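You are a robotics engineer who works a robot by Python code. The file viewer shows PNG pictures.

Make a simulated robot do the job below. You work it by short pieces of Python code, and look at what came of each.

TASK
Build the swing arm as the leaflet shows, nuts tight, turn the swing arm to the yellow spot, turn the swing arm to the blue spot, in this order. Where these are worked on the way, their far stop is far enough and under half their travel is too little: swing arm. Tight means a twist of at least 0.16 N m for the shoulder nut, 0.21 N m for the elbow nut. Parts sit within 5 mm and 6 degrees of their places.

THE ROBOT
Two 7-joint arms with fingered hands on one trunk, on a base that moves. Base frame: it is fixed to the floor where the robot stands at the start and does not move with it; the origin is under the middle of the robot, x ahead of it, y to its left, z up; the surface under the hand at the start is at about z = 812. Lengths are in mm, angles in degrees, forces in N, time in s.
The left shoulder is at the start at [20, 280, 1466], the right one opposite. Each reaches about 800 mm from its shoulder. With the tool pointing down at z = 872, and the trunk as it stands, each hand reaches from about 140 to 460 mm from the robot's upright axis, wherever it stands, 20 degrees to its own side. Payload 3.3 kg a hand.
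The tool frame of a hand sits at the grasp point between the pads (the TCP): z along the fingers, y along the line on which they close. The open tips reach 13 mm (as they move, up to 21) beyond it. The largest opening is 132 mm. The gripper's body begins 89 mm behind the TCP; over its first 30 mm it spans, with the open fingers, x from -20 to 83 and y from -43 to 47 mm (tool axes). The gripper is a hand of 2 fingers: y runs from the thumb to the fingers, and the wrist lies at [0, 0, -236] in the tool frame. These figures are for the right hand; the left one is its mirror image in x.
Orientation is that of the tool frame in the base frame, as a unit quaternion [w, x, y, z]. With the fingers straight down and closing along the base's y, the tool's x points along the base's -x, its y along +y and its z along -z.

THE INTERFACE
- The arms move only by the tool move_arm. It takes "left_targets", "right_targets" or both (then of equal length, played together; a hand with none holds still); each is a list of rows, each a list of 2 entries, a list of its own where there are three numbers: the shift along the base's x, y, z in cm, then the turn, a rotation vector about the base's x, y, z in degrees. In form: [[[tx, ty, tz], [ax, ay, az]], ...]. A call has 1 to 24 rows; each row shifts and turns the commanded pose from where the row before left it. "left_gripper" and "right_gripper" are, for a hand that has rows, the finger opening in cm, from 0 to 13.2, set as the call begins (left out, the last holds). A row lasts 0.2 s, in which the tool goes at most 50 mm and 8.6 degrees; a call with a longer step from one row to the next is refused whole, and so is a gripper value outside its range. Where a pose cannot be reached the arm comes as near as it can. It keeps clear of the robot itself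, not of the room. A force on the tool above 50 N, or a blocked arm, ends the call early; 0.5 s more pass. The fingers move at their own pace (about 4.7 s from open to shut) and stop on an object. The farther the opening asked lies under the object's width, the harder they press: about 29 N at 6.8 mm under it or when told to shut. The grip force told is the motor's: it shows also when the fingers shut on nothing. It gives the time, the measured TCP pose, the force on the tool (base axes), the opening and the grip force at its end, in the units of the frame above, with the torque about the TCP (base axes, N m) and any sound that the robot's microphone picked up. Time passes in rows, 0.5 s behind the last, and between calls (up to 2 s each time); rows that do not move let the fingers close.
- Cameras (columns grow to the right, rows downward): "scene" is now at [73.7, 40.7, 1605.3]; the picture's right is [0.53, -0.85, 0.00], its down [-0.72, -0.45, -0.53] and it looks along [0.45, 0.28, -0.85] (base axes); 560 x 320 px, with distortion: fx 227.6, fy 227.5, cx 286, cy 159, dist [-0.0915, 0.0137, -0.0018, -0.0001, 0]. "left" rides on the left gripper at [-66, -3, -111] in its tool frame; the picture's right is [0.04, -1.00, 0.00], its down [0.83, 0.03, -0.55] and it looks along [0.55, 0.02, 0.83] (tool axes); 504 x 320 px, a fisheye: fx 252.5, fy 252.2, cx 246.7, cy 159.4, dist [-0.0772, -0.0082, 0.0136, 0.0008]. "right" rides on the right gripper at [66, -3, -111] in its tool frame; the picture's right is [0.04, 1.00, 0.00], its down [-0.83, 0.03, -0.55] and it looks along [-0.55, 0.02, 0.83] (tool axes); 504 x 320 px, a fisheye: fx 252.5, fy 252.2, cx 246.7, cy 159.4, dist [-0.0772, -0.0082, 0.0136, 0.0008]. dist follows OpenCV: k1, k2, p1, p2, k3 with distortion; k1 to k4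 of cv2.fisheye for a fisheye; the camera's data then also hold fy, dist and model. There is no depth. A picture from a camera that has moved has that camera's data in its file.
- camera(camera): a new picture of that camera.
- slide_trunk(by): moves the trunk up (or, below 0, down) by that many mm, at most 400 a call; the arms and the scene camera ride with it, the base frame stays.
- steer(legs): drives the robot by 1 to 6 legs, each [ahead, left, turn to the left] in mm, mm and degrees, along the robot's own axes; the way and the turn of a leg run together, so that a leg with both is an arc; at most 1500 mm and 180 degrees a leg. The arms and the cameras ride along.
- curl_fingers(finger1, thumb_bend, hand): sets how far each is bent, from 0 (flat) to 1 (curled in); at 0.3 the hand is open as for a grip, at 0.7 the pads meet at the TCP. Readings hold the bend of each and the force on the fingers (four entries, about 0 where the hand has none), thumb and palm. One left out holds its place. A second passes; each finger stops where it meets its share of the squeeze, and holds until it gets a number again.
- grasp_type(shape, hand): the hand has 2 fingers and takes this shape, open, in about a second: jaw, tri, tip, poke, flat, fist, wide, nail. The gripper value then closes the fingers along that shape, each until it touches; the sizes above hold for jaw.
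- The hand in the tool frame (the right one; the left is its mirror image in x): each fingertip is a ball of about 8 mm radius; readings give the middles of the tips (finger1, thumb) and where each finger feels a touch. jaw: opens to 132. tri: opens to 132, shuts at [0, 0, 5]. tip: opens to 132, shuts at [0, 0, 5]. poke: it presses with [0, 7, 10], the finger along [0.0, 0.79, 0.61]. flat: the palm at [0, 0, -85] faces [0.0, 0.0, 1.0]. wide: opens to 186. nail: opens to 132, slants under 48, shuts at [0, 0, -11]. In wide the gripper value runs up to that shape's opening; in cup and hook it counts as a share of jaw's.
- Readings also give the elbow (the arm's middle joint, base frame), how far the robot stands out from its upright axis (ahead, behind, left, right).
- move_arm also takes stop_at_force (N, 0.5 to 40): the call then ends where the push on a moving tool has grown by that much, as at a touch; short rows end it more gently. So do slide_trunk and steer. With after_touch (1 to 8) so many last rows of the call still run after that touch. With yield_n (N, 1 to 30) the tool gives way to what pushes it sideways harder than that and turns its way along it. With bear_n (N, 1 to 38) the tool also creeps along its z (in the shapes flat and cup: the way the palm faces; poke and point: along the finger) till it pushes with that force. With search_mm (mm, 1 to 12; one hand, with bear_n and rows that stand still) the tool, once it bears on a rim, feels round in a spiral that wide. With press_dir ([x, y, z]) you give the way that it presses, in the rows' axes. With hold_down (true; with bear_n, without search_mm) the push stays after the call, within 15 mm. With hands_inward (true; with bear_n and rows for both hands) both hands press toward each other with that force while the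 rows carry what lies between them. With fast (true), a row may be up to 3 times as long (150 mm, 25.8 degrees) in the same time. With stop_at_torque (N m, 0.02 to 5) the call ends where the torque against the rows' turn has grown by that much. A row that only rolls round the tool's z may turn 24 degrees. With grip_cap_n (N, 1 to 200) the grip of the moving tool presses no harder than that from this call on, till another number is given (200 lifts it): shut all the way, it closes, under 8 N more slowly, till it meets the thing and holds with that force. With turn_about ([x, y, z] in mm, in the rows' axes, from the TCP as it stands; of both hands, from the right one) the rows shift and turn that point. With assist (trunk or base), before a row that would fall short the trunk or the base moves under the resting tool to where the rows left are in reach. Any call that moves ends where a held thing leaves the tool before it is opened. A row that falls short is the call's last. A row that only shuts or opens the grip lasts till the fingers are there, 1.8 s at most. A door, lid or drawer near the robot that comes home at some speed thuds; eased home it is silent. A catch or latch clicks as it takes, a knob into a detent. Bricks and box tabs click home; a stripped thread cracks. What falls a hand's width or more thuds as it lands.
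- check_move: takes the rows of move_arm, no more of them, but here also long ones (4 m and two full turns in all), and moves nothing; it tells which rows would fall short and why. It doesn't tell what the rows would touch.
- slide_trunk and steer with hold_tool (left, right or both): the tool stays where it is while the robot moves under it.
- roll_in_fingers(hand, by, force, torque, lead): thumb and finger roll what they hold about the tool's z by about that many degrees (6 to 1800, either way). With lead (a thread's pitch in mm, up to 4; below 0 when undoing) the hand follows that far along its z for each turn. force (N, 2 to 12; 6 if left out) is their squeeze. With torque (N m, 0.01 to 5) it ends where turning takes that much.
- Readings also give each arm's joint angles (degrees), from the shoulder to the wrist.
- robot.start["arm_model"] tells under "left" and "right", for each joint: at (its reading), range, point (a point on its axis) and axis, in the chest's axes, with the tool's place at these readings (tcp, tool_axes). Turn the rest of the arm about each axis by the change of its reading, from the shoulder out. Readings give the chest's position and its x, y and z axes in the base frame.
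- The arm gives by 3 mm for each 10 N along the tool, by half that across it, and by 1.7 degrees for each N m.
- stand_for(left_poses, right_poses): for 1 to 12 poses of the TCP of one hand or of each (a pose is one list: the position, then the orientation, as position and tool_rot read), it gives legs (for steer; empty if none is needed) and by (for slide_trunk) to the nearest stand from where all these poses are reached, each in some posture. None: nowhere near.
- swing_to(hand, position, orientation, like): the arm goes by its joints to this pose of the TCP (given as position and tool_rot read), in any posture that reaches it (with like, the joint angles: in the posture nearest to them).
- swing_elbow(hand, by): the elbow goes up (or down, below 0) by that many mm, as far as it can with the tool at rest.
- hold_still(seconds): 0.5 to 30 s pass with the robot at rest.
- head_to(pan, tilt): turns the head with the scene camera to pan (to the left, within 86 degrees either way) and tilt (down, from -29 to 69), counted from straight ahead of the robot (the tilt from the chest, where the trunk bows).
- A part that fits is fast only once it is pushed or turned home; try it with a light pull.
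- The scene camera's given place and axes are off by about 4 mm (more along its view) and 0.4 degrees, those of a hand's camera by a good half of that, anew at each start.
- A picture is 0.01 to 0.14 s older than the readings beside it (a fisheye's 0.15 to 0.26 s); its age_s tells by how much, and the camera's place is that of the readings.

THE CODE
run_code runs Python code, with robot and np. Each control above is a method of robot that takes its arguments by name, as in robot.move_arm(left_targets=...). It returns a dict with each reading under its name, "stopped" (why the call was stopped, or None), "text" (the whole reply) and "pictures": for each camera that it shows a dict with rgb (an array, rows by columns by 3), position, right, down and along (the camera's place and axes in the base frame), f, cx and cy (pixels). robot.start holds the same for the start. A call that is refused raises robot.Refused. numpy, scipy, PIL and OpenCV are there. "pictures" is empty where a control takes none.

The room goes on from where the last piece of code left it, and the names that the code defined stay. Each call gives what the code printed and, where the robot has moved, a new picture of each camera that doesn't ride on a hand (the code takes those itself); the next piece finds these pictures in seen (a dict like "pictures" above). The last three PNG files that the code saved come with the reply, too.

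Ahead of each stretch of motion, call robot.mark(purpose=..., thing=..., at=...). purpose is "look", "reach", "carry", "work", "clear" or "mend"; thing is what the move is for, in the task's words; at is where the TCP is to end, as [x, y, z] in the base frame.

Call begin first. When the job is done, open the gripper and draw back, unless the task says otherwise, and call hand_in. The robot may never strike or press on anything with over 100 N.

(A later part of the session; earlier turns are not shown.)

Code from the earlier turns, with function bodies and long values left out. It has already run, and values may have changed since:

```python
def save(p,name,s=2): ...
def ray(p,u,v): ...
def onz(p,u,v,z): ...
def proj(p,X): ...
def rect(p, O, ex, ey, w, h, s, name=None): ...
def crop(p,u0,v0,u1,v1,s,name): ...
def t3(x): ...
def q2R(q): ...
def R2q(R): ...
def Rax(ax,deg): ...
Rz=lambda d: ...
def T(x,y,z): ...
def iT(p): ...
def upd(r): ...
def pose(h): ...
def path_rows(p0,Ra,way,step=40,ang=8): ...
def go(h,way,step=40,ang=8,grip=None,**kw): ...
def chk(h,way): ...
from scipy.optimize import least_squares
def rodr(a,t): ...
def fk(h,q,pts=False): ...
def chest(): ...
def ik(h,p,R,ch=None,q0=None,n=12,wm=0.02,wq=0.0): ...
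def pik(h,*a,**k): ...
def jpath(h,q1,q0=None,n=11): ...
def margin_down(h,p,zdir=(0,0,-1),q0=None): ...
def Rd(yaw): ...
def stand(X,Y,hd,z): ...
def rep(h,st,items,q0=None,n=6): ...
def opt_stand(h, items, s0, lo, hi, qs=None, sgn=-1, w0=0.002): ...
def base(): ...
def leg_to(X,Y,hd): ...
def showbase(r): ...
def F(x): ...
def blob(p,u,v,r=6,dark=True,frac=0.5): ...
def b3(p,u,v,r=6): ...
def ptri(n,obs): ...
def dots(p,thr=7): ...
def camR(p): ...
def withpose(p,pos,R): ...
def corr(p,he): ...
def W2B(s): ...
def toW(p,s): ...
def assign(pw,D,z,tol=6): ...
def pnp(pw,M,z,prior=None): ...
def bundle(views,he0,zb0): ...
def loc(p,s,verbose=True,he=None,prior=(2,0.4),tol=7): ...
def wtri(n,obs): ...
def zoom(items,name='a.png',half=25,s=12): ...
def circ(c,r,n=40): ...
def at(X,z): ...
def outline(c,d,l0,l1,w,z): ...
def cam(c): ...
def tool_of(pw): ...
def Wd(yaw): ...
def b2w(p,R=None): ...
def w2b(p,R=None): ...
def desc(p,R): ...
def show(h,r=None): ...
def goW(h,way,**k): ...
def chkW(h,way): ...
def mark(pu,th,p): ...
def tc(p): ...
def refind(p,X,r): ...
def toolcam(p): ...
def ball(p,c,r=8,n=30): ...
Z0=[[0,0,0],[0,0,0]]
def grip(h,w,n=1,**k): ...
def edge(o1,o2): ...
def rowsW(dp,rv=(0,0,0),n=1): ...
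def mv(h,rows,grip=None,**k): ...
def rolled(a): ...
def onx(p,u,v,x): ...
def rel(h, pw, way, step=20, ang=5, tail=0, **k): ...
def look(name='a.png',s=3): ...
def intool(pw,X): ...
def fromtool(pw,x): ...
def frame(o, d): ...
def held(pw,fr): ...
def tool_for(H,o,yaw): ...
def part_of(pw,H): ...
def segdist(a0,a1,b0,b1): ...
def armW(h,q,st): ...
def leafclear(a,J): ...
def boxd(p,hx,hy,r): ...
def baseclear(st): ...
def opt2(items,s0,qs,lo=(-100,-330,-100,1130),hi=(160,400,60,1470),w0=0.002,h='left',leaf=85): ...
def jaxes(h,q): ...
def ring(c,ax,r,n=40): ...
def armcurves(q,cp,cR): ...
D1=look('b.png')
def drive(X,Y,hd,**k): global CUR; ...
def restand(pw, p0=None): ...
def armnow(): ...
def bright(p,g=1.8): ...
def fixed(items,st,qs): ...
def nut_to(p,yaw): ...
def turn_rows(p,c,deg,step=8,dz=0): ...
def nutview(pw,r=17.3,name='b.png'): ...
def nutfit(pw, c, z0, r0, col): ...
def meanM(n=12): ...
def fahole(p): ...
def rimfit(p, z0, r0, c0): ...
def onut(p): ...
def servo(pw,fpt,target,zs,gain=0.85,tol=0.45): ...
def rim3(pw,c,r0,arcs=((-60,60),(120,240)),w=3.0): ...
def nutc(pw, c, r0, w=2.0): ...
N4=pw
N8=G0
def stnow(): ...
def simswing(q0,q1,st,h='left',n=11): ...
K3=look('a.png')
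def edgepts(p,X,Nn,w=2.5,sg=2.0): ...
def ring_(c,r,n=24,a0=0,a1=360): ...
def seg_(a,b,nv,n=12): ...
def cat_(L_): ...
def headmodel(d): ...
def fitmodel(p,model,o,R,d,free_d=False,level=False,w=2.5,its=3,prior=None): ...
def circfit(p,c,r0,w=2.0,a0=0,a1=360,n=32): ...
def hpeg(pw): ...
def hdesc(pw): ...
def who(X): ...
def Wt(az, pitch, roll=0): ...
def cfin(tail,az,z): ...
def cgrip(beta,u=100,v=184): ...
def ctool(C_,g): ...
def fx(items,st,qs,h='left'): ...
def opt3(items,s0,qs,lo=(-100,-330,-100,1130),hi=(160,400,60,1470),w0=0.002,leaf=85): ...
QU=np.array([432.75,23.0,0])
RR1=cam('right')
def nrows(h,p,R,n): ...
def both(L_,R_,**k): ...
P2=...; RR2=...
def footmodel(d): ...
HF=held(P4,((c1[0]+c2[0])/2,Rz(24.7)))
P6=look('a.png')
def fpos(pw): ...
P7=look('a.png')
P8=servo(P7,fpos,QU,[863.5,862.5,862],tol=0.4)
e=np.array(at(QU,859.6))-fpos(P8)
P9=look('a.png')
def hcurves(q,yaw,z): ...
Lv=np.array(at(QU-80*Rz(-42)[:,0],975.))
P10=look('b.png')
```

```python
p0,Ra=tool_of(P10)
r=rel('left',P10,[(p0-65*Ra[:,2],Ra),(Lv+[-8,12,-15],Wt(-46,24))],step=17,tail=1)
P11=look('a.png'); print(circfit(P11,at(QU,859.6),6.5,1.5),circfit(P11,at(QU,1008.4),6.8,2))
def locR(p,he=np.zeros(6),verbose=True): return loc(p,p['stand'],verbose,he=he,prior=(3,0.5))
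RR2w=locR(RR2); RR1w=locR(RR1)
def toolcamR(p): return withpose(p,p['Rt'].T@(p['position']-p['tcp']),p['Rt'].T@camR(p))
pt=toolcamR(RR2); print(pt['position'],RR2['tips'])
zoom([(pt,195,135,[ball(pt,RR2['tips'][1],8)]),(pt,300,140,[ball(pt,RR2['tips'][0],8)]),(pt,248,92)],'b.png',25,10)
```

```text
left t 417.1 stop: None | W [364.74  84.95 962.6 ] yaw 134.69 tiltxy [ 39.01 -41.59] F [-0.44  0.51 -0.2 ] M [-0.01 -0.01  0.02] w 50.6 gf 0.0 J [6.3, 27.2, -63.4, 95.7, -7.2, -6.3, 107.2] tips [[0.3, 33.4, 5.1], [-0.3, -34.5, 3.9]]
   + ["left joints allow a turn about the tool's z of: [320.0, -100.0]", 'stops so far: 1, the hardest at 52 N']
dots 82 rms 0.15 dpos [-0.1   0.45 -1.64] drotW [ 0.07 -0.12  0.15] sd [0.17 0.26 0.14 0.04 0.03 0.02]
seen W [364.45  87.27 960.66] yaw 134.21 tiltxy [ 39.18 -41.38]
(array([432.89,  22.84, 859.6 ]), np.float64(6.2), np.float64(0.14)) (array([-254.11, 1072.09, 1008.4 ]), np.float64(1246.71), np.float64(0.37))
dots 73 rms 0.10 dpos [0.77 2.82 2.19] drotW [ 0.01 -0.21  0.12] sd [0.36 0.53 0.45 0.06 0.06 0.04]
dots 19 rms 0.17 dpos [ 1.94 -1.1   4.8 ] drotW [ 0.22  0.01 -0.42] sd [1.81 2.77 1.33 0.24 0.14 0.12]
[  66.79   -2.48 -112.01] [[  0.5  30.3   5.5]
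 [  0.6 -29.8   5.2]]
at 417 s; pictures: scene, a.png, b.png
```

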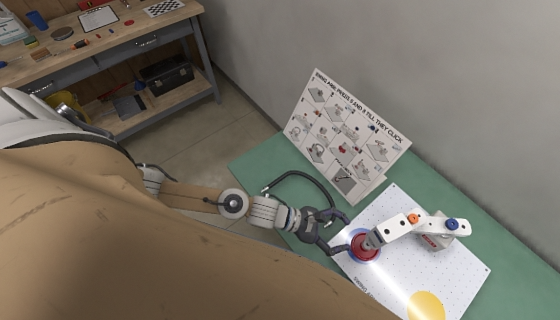

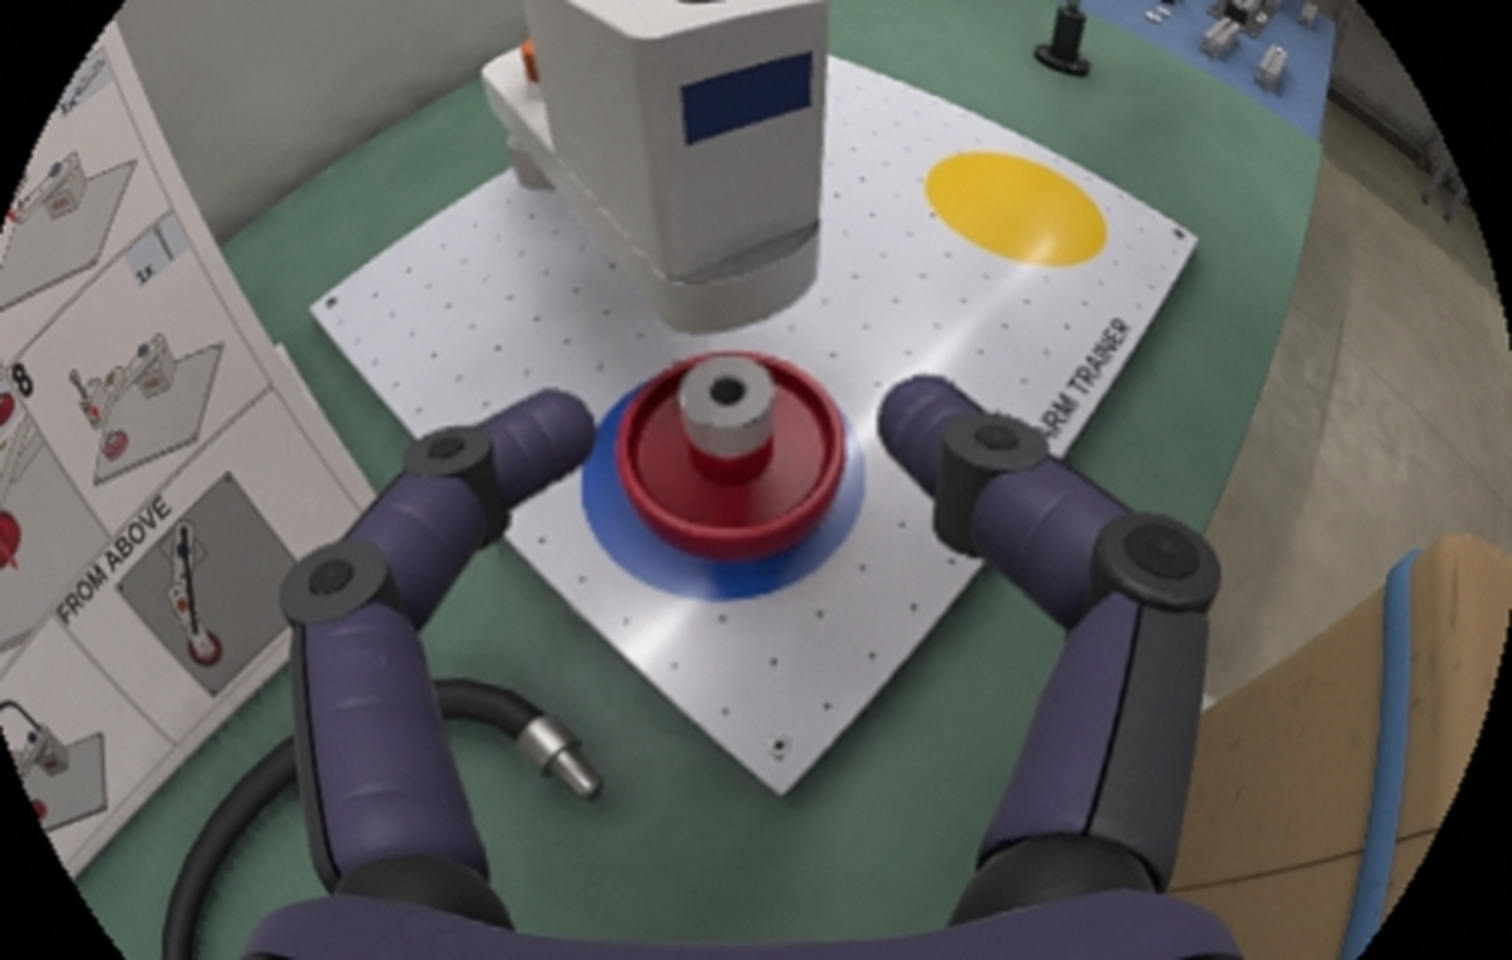

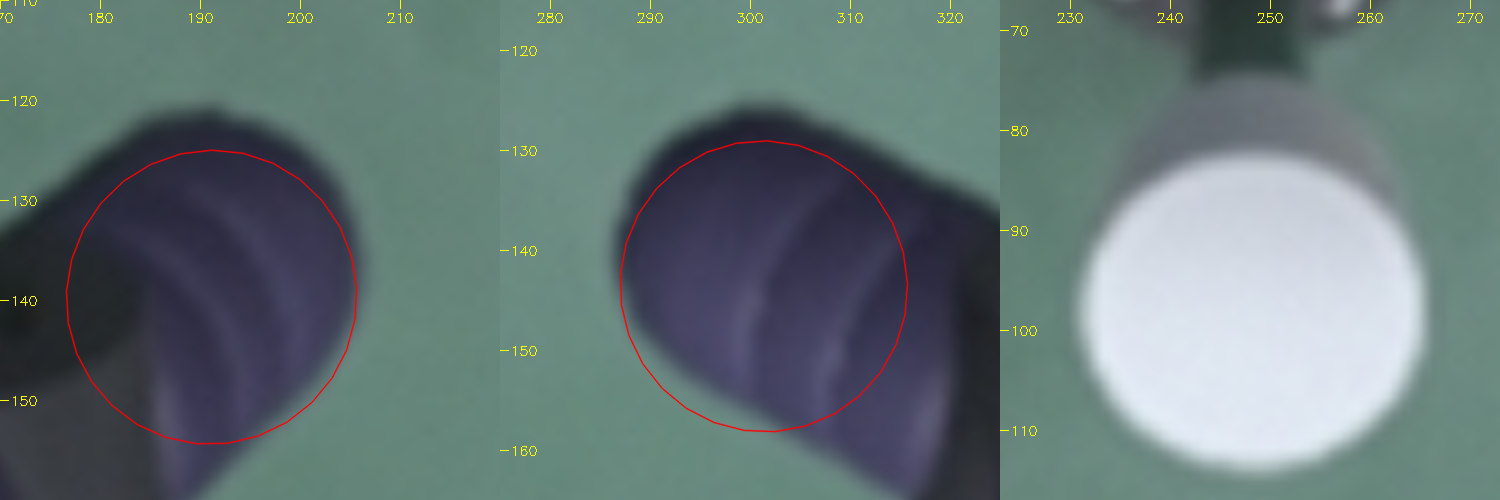

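```python
def ballfit(pt,c,angs):
    d=np.array(c)-pt['position'];d/=np.linalg.norm(d); a=pt['right']-d*(d@pt['right']);a/=np.linalg.norm(a);b=np.cross(d,a); t=np.radians(angs)
    Nn=np.outer(np.cos(t),a)+np.outer(np.sin(t),b); E_=edgepts(pt,c+8.3*Nn,Nn,3.2); P_=[]
    for u,v,_ in E_:
        o,dd=ray(pt,u,v); x=o+dd*((c-o)@d)/(dd@d)-c; P_.append([x@a,x@b])
    P_=np.array(P_); r=least_squares(lambda x:np.linalg.norm(P_-x[:2],axis=1)-x[2],[0,0,8],loss='soft_l1',f_scale=0.2); return r.x.round(2)
pl=toolcam(P2); print('left',ballfit(pl,P2['tips'][0],np.r_[-100:-10:5]),ballfit(pl,P2['tips'][1],np.r_[190:290:5]))
pl=toolcam(K3); print('left',ballfit(pl,K3['tips'][0],np.r_[-110:45:5]),ballfit(pl,K3['tips'][1],np.r_[140:290:5]))
print('right',ballfit(pt,RR2['tips'][1],np.r_[-110:45:5]),ballfit(pt,RR2['tips'][0],np.r_[135:290:5]))
HER=np.array([0,1.0,-1.0,-0.2,0,0]); pt2=corr(pt,HER); print('right',ballfit(pt2,RR2['tips'][1],np.r_[-110:45:5]),ballfit(pt2,RR2['tips'][0],np.r_[135:290:5]))
RR2w=locR(RR2,HER)
kn=circfit(RR2w,onz(RR2w,248.3,98,1000.4),12); print(kn)
wtri('knob',[(RR2w,)+tuple(proj(RR2w,kn[0])[0]),(N8,60.3,292.3),(D1,42.5,291),(N4,26.6,292.2)])
fl=circfit(RR2w,onz(RR2w,t3(743),t3(165),806),27,3); print(fl)
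zoom([(RR2w,248,62,[circ(fl[0],fl[1]),circ(at(fl[0],861),11),circ(at(fl[0],861),6)])],'b.png',30,14)
```

```text
left [-2.    8.75 17.54] [ 0.49  0.6  10.16]
left [-0.55 -0.38  8.07] [ 2.21 -0.89  8.99]
right [-0.53 -1.41  8.72] [-0.24 -1.81  7.97]
right [-0.76 -0.04  8.77] [ 0.07 -0.36  8.1 ]
dots 73 rms 0.10 dpos [0.47 2.79 0.82] drotW [-0.02 -0.01  0.11] sd [0.36 0.53 0.45 0.06 0.06 0.04]
(array([ 520.4 , -510.73, 1000.4 ]), np.float64(12.17), np.float64(0.07))
knob [ 520.44 -510.93 1001.79] [0.5, 0.5, 1.0, 0.3]
(array([ 519.99, -511.15,  806.  ]), np.float64(28.18), np.float64(1.21))
at 417 s; pictures: b.png
```

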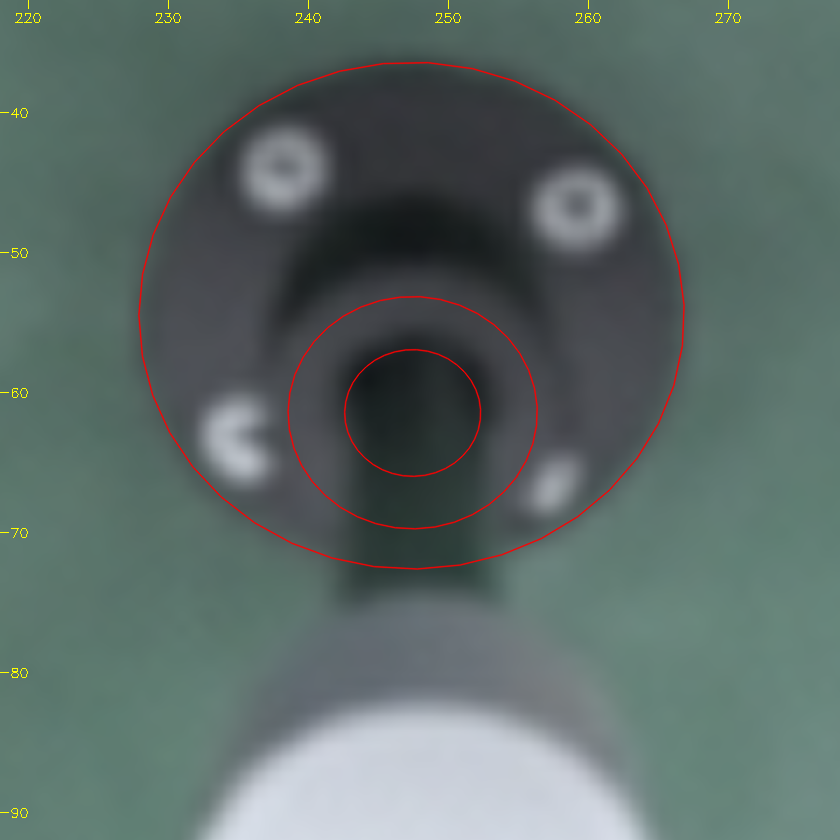

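```python
TCR_p=pt2['position'].copy(); TCR_R=camR(pt2)
def toolR(pw): R=camR(pw)@TCR_R.T; return pw['position']-R@TCR_p,R
def lookR(name='b.png'):
    p=cam('right'); pw=locR(p,HER); print('seenR',desc(*toolR(pw))); save(p,name,3); return pw
KN=np.array([520.3,-510.8,1001.])
mark('reach','rod',at(KN,995))
r=rel('right',toolR(RR2w),[(at(KN,995),Wd(185))],step=13,tail=2)
RR3=lookR(); k=circfit(RR3,KN,12.1); print(k); p0,Ra=toolR(RR3); print(Ra.T@(k[0]-p0))
```

```text
right t 418.5 stop: None | W [ 519.28 -511.61  991.4 ] yaw -174.88 tiltxy [ 0.11 -0.02] F [ 0.89  0.06 -0.2 ] M [ 0.    0.01 -0.02] w 42.7 gf 0.1 J [66.0, 85.7, -98.3, 75.8, -57.9, 5.7, 5.9] tips [[0.5, 30.3, 5.5], [0.6, -29.8, 5.2]]
   + ['left_mean force: [-0.01, -0.27, 0.49]', 'right_mean force: [0.54, 0.2, -0.64]', "right joints allow a turn about the tool's z of: [160.0, -180.0]", 'stops so far: 1, the hardest at 52 N']
dots 75 rms 0.11 dpos [2.18 2.24 1.77] drotW [0.09 0.03 0.09] sd [0.27 0.4  0.34 0.05 0.05 0.03]
seenR W [ 520.78 -509.61  993.32] yaw -174.87 tiltxy [0.05 0.  ]
(array([ 520.86, -510.55, 1001.  ]), np.float64(12.18), np.float64(0.05))
[-0.01 -0.94 -7.68]
at 419 s; pictures: scene, b.png
```

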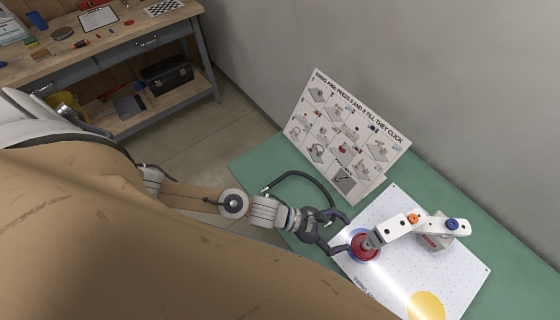

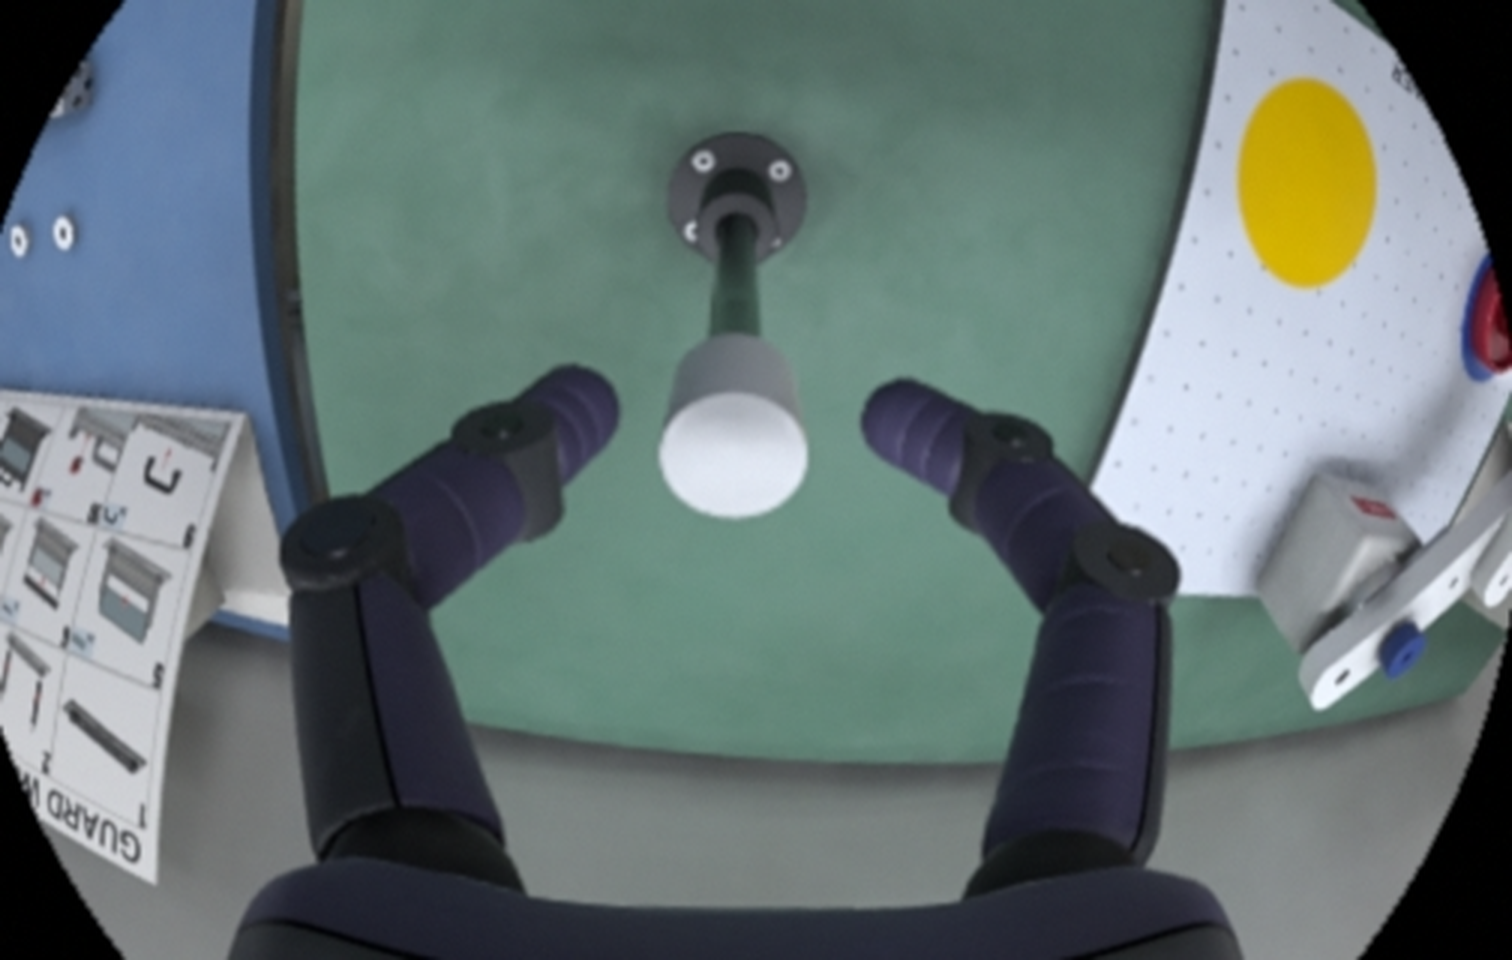

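```python
r=mv('right',rowsW([0,-0.9,1.0])+[Z0]*2,grip=1.5,grip_cap_n=16)
RR4=lookR('a.png'); k=circfit(RR4,KN,12.1); print(k); p0,Ra=toolR(RR4); KT=Ra.T@(k[0]-p0); print(KT)
mark('carry','rod',at(QU,1030))
r=mv('right',rowsW([0,0,40],n=5),stop_at_force=6)
if not r['stopped']:
    r=upd(robot.slide_trunk(by=42)); show('right',r)
RR5=lookR('b.png')
```

```text
right t 419.6 stop: None | W [ 519.2  -512.55  993.  ] yaw -174.88 tiltxy [ 0.23 -0.04] F [ 0.03 -1.21 -1.  ] M [ 0.01  0.02 -0.04] w 20.2 gf 15.8 J [66.1, 85.9, -98.2, 75.9, -58.1, 5.6, 5.8] tips [[-0.1, 17.9, 5.0], [-0.1, -15.6, 4.7]]
   + ['left_mean force: [0.36, 0.05, 0.03]', 'right_mean force: [0.15, -0.07, -0.02]', 'right_touch: [[0.5, 12.8, 5.4], [0.1, -11.1, 4.2]]', "right joints allow a turn about the tool's z of: [160.0, -180.0]", 'stops so far: 1, the hardest at 52 N']
dots 79 rms 0.10 dpos [-0.37  1.94  1.56] drotW [ 0.19 -0.02  0.09] sd [0.26 0.36 0.32 0.04 0.05 0.03]
seenR W [ 520.53 -510.93  994.02] yaw -174.89 tiltxy [0.23 0.02]
(array([ 520.76, -509.4 , 1001.  ]), np.float64(12.23), np.float64(0.12))
[-0.39  1.49 -6.98]
right t 421.5 stop: None | W [ 519.02 -513.23 1036.  ] yaw -174.88 tiltxy [ 0.23 -0.04] F [-0.22 -0.01  0.  ] M [ 0.01 -0.    0.01] w 20.1 gf 16.3 J [70.9, 89.7, -92.9, 79.7, -67.9, 3.5, 4.9] tips [[-0.1, 17.9, 5.0], [-0.1, -15.6, 4.7]]
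   + ['right_touch: [[1.0, 13.3, 4.5], [0.3, -11.6, 3.8]]', "right joints allow a turn about the tool's z of: [160.0, -170.0]", 'stops so far: 1, the hardest at 52 N']
right t 422.6 stop: None | W [ 519.33 -514.56 1075.2 ] yaw -174.88 tiltxy [ 0.11 -0.02] F [-0.1 -0.5 -0.4] M [0.   0.01 0.  ] w 20.1 gf 15.9 J [58.5, 89.4, -80.2, 79.2, -68.4, 3.5, 4.5] tips [[-0.1, 17.9, 5.0], [-0.1, -15.6, 4.7]]
   + ['right_touch: [[0.0, 12.8, 5.5], [-0.3, -11.2, 3.8]]', 'stops so far: 1, the hardest at 52 N']
dots 79 rms 0.12 dpos [0.46 1.9  3.34] drotW [ 0.07 -0.07  0.09] sd [0.38 0.57 0.46 0.06 0.06 0.04]
seenR W [ 521.09 -510.82 1077.8 ] yaw -174.88 tiltxy [0.23 0.03]
at 423 s; pictures: scene, a.png, b.png
```

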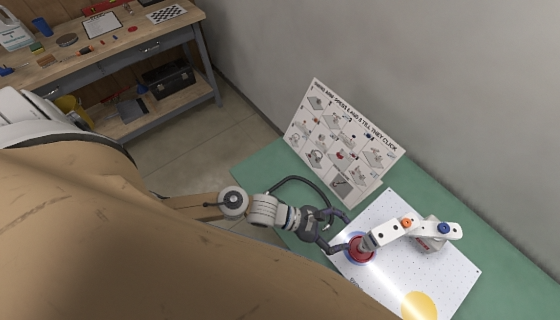

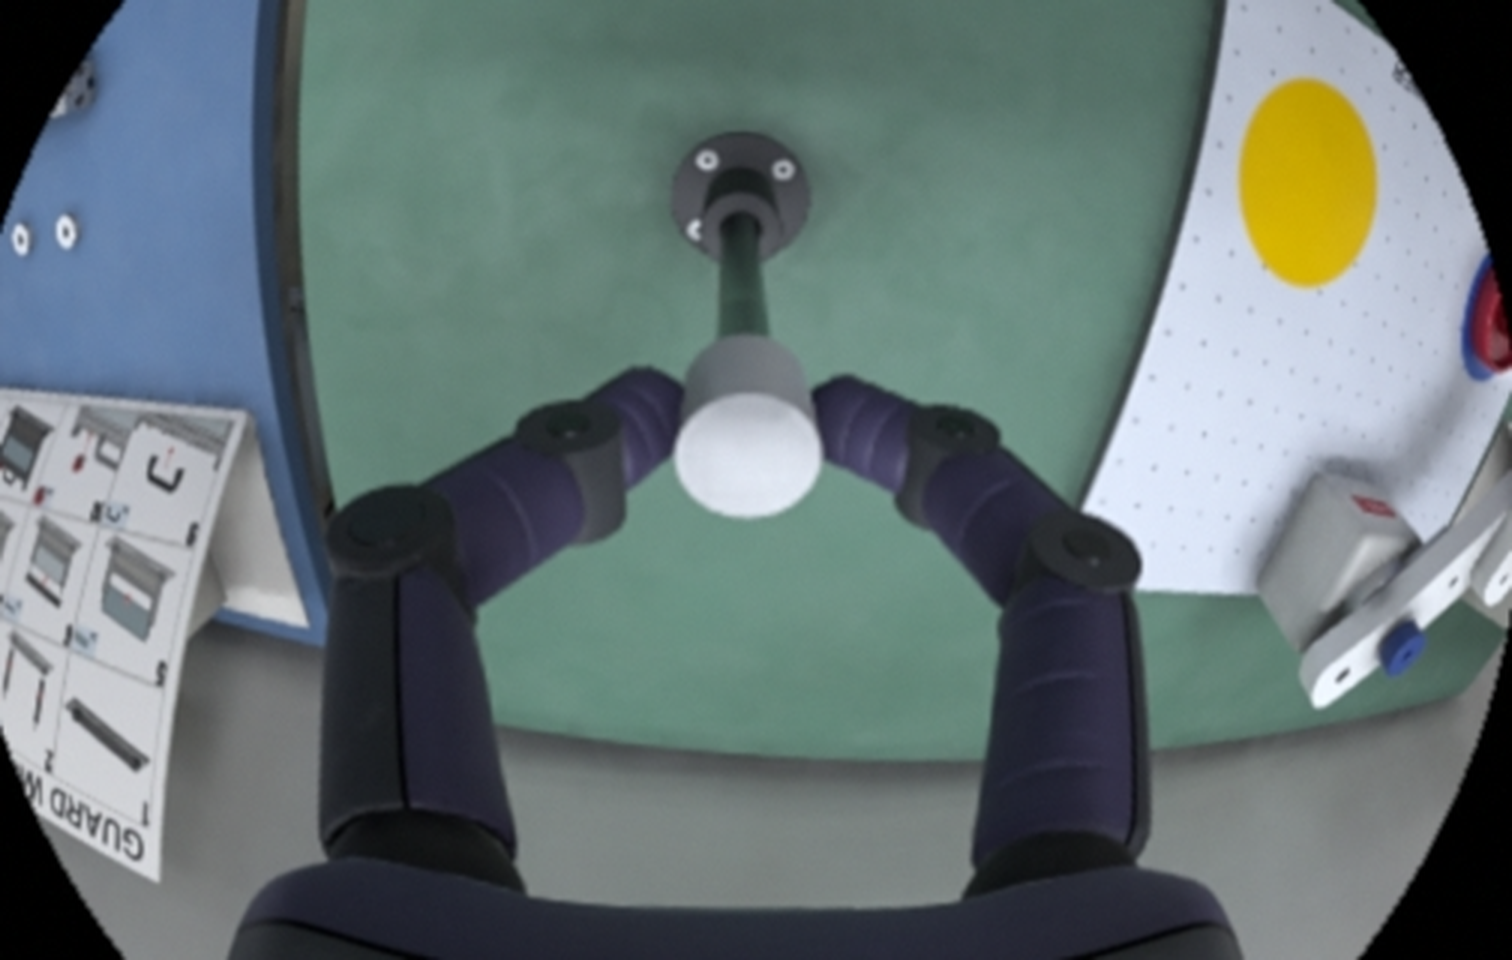

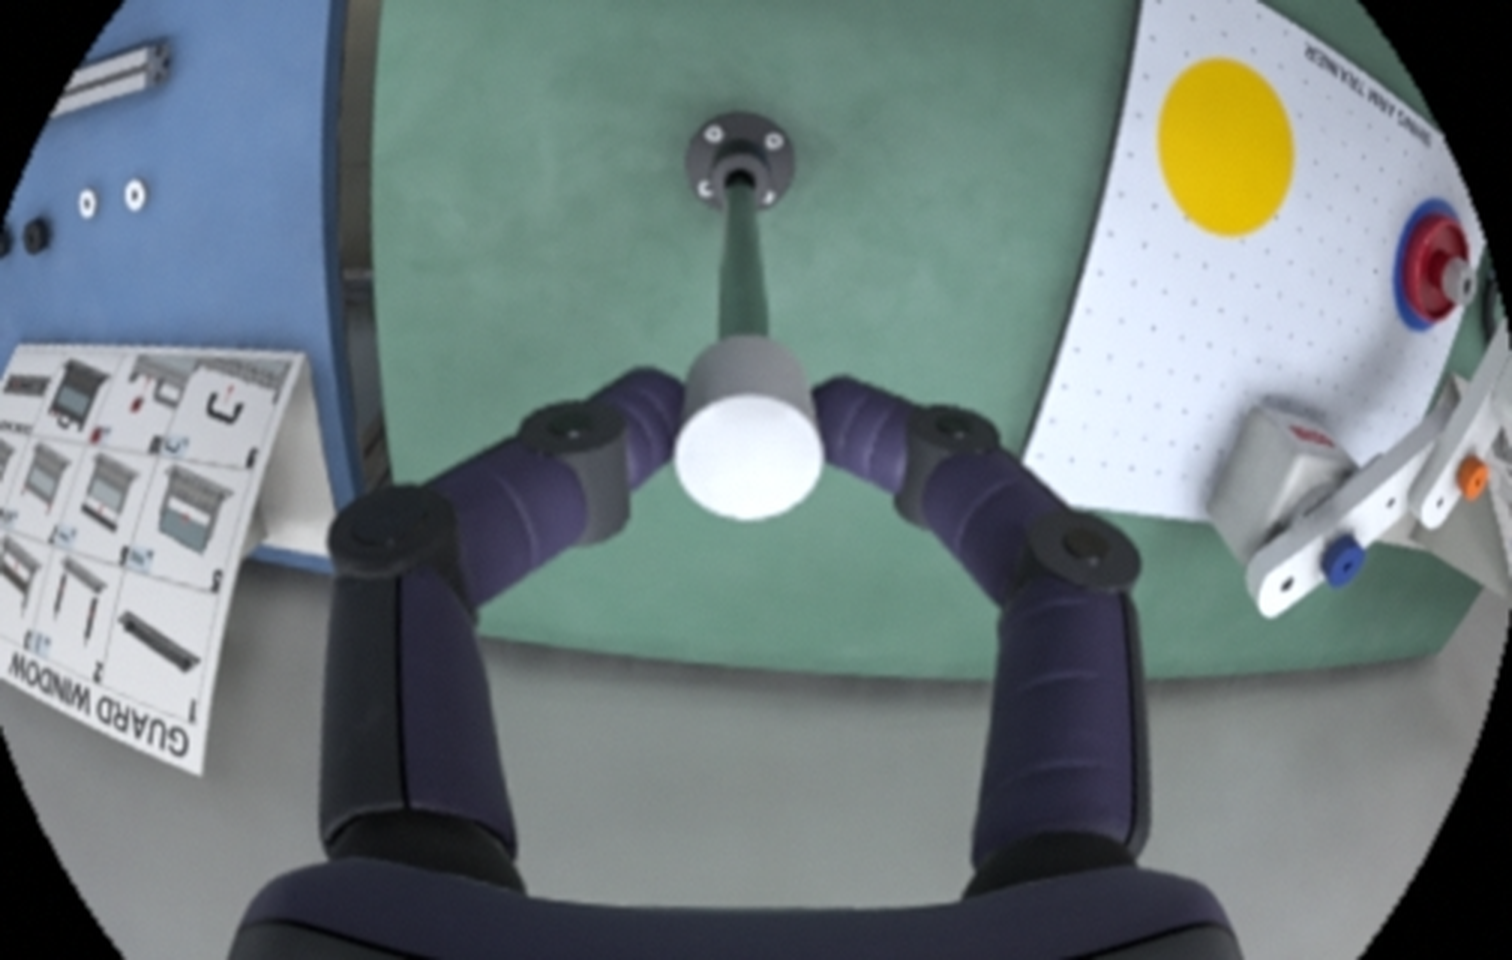

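```python
w=[([510,-440,1095],Wd(185)),([485,-290,1160],Wd(185)),([450,-90,1216],Wd(185)),([433,19,1220],Wd(185))]
chkW('right',w+[([433,21,1020],Wd(185))])
r=goW('right',w,step=22); r=mv('right',[Z0]*2)
RR6=lookR('b.png'); P12=look('a.png')
```

```text
every row is in reach
right fingertips at the last pose, as now bent (base frame): [[384.0, 204.0, 1017.0], [400.0, 173.0, 1018.0]]
right t 429.8 stop: None | W [ 434.68   20.02 1223.2 ] yaw -175.50 tiltxy [0.13 0.09] F [-0.17 -0.15 -0.9 ] M [0. 0. 0.] w 20.1 gf 15.9 J [116.5, 10.4, -108.2, 113.4, -67.6, 18.6, 117.1] tips [[-0.1, 17.9, 5.0], [-0.1, -15.6, 4.7]]
   + ['right_touch: [[0.4, 13.1, 5.1], [0.2, -10.4, 4.3]]', "right joints allow a turn about the tool's z of: [50.0, -300.0]", 'stops so far: 1, the hardest at 52 N']
right t 430.2 stop: None | W [ 434.91   20.03 1223.2 ] yaw -175.50 tiltxy [0.04 0.23] F [-0.2   1.06 -1.1 ] M [-0.   -0.03  0.01] w 20.1 gf 16.3 J [116.6, 10.4, -108.2, 113.4, -67.5, 18.5, 117.1] tips [[-0.1, 17.9, 5.0], [-0.1, -15.6, 4.7]]
   + ['left_mean force: [-0.03, 0.01, -0.23]', 'right_mean force: [-0.14, -0.11, -1.12]', 'right_touch: [[-0.3, 13.8, 4.4], [-0.1, -11.1, 4.1]]', "right joints allow a turn about the tool's z of: [50.0, -300.0]", 'stops so far: 1, the hardest at 52 N']
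dots 63 rms 0.14 dpos [1.32 1.98 2.94] drotW [ 0.18  0.35 -0.  ] sd [0.95 0.81 0.56 0.09 0.09 0.06]
seenR W [ 436.04   21.26 1224.96] yaw -175.42 tiltxy [-0.19  0.31]
dots 75 rms 0.18 dpos [-0.83  0.1  -1.76] drotW [ 0.16 -0.04 -0.02] sd [0.22 0.36 0.17 0.05 0.03 0.02]
seen W [ 364.33   89.46 1002.68] yaw 134.15 tiltxy [ 39.18 -41.46]
at 430 s; pictures: scene, b.png, a.png
```

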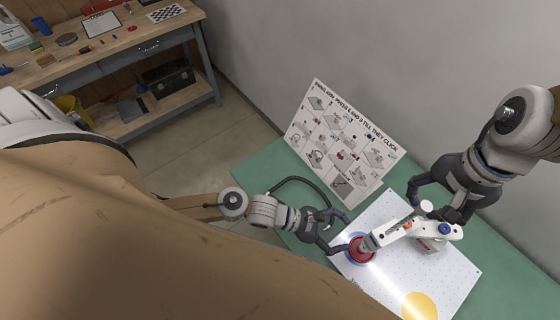

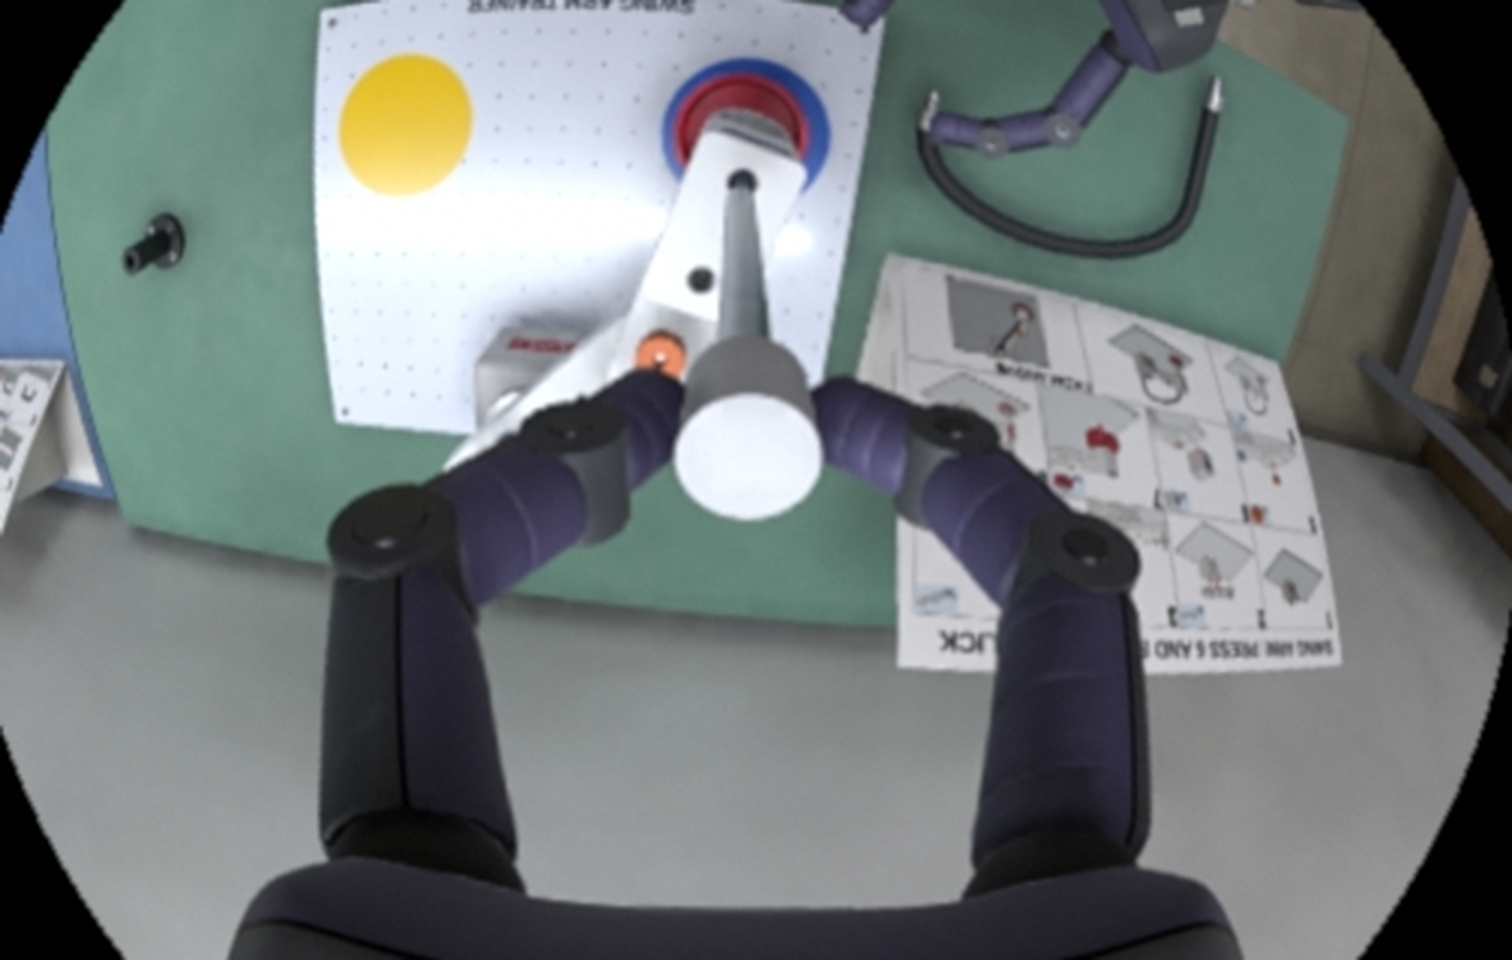

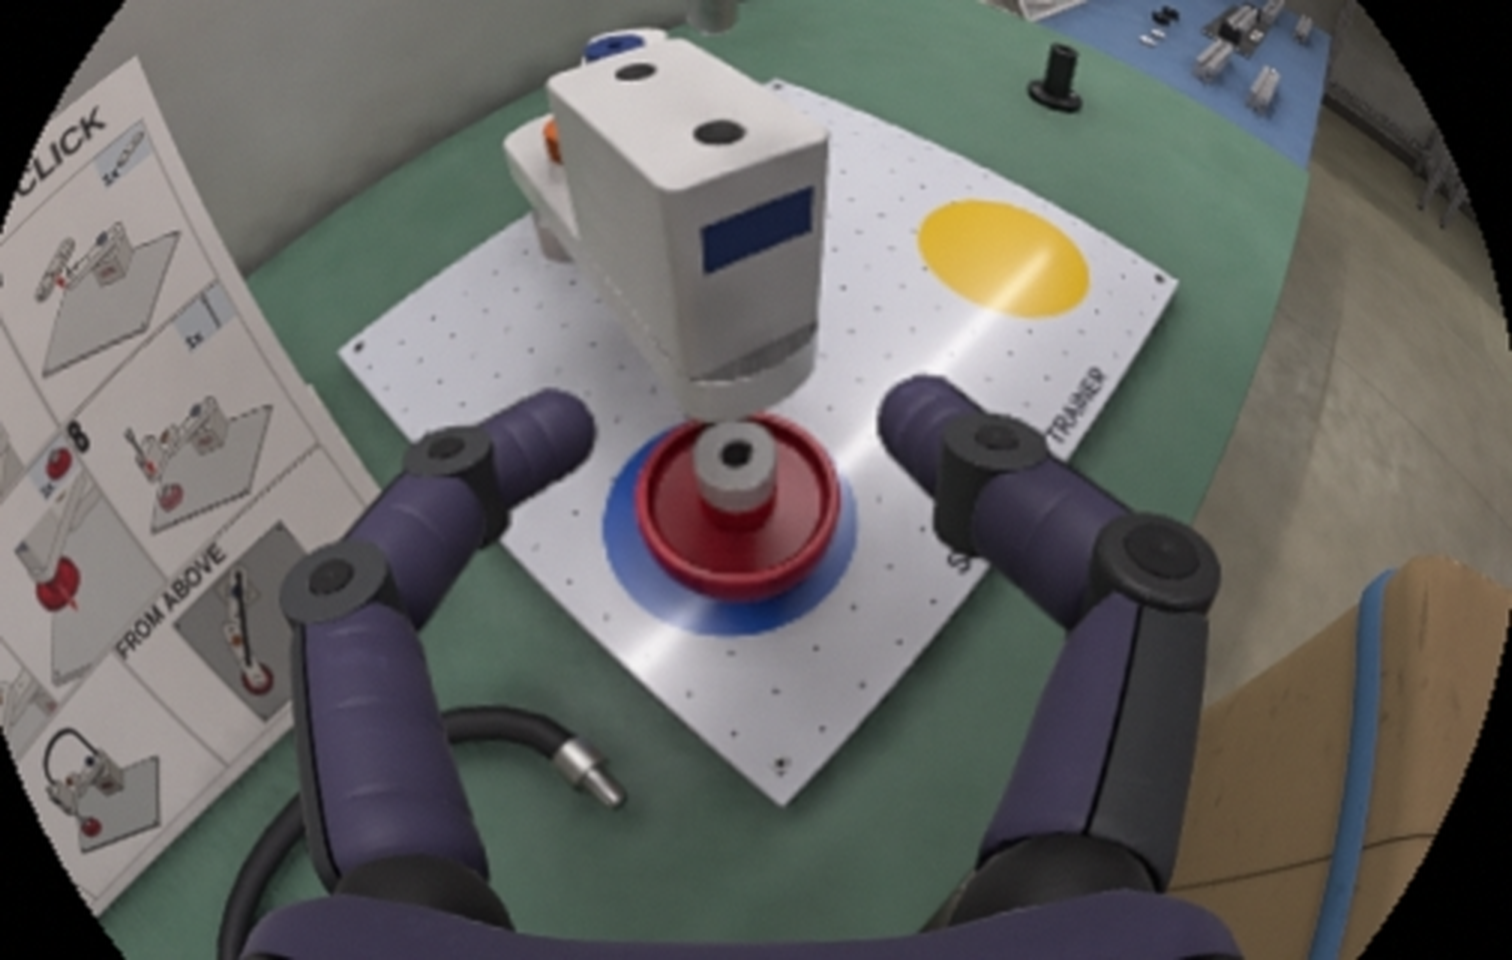

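```python
print(circfit(P12,at(QU,1008.4),6.8,2),circfit(P12,at(QU,859.6),6.5,1.5),circfit(P12,at(QU+50*Rz(-15)[:,0],1008.4),6.5,2),circfit(RR6,at(QU+50*Rz(-15)[:,0],1008.4),6.5,2))
r=mv('right',rowsW([-0.8,0.3,-19],n=3)+[Z0]*2)
RR7=lookR('b.png'); P13=look('b.png')
cs=[circ(at(QU,1008.4),6.8),circ(at(QU,1018),6),circ(at(QU,1035),6)]
u=proj(P13,at(QU,1018))[0]; v=proj(RR7,at(QU,1018))[0]
zoom([(P13,*u,cs),(RR7,*v,cs)],'a.png',22,16)
```

```text
(array([ 431.83,   22.76, 1008.4 ]), np.float64(6.58), np.float64(0.2)) (array([432.74,  22.36, 859.6 ]), np.float64(6.19), np.float64(0.29)) (array([ 480.1,    9.9, 1008.4]), np.float64(6.42), np.float64(0.27)) (array([ 481.57,    9.83, 1008.4 ]), np.float64(5.92), np.float64(0.19))
right t 431.3 stop: None | W [ 432.08   20.79 1204.8 ] yaw -175.50 tiltxy [0.13 0.09] F [0.  0.  0.5] M [-0.01  0.04  0.01] w 20.1 gf 15.8 J [113.8, 9.4, -109.4, 113.1, -66.8, 15.4, 117.5] tips [[-0.1, 17.9, 5.0], [-0.1, -15.6, 4.7]]
   + ['left_mean force: [-0.22, -0.32, -0.05]', 'right_mean force: [0.28, 0.22, -0.52]', 'right_touch: [[-0.7, 12.7, 4.5], [0.1, -11.5, 3.8]]', "right joints allow a turn about the tool's z of: [60.0, -300.0]", 'stops so far: 1, the hardest at 52 N']
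dots 78 rms 0.14 dpos [0.61 2.56 2.07] drotW [0.06 0.02 0.06] sd [0.71 0.68 0.43 0.08 0.07 0.04]
seenR W [ 433.25   23.37 1205.57] yaw -175.38 tiltxy [0.06 0.24]
dots 73 rms 0.17 dpos [-0.6   0.3  -1.46] drotW [ 0.17 -0.02 -0.03] sd [0.22 0.35 0.17 0.05 0.03 0.02]
seen W [ 364.48   89.6  1002.95] yaw 134.12 tiltxy [ 39.16 -41.46]
at 431 s; pictures: scene, b.png, a.png
```

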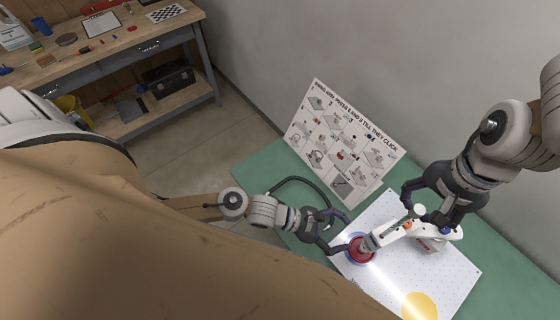

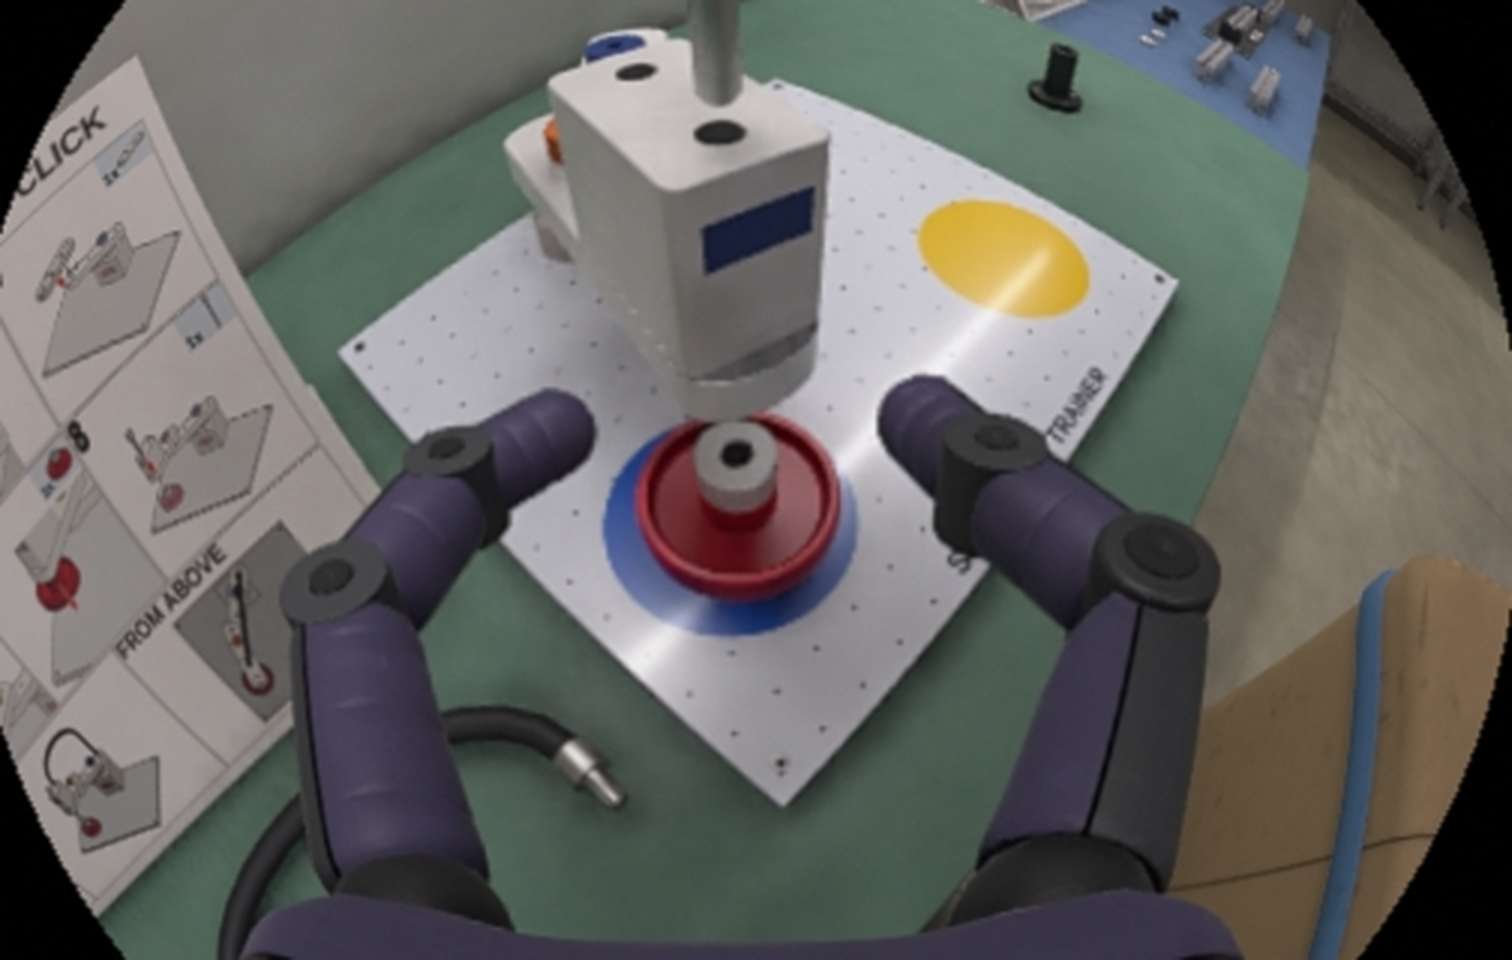

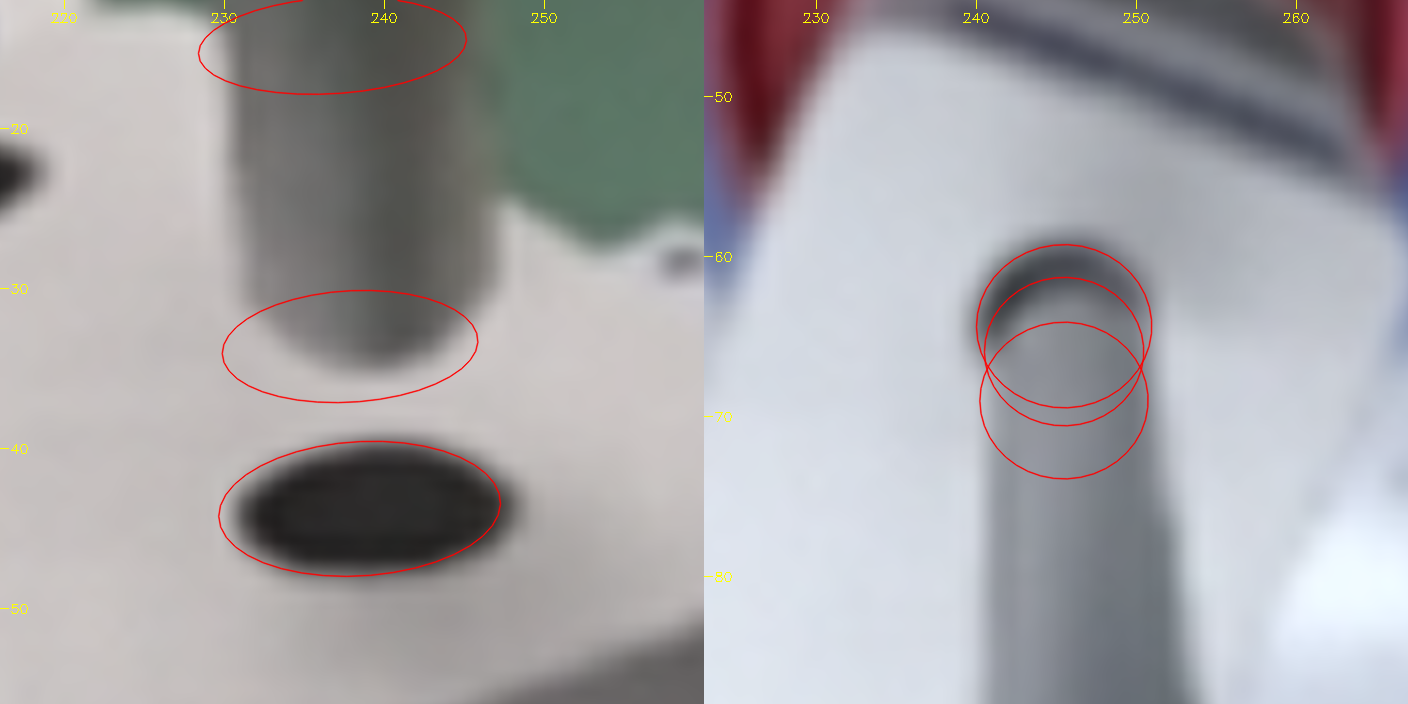

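```python
r=mv('right',rowsW([1.1,-1.0,-5],n=2)+rowsW([0,0,-30],n=8)+[Z0],stop_at_force=3)
RR8=lookR('b.png'); P14=look('a.png')
p0,Ra=toolR(RR8); print('knob',p0+Ra@KT,circfit(RR8,p0+Ra@KT,12.2))
print(circfit(P14,at(QU+50*Rz(-15)[:,0],1008.4),6.5,2))
```

```text
right t 433.7 stop: None | W [ 433.65   19.37 1167.  ] yaw -175.50 tiltxy [0.13 0.09] F [ 1.15  0.16 -0.8 ] M [-0.01  0.01 -0.02] w 20.1 gf 16.8 J [108.6, 8.7, -112.4, 112.0, -65.3, 9.7, 116.4] tips [[-0.1, 17.9, 5.0], [-0.1, -15.6, 4.7]]
   + ['right_touch: [[0.1, 12.8, 4.3], [0.3, -9.9, 4.7]]', "right joints allow a turn about the tool's z of: [60.0, -300.0]", 'stops so far: 1, the hardest at 52 N']
dots 89 rms 0.13 dpos [1.97 4.09 3.77] drotW [0.03 0.19 0.07] sd [0.57 0.55 0.36 0.07 0.06 0.04]
seenR W [ 434.54   22.95 1169.46] yaw -175.36 tiltxy [-0.1   0.12]
dots 74 rms 0.17 dpos [-0.74  0.37 -1.59] drotW [ 0.16 -0.03 -0.03] sd [0.22 0.36 0.17 0.05 0.03 0.02]
seen W [ 364.36   89.65 1002.84] yaw 134.14 tiltxy [ 39.17 -41.46]
knob [ 434.83   24.45 1176.45] (array([ 435.07,   24.51, 1176.45]), np.float64(12.3), np.float64(0.39))
(array([ 480.32,    9.75, 1008.4 ]), np.float64(6.32), np.float64(0.27))
at 434 s; pictures: scene, b.png, a.png
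```

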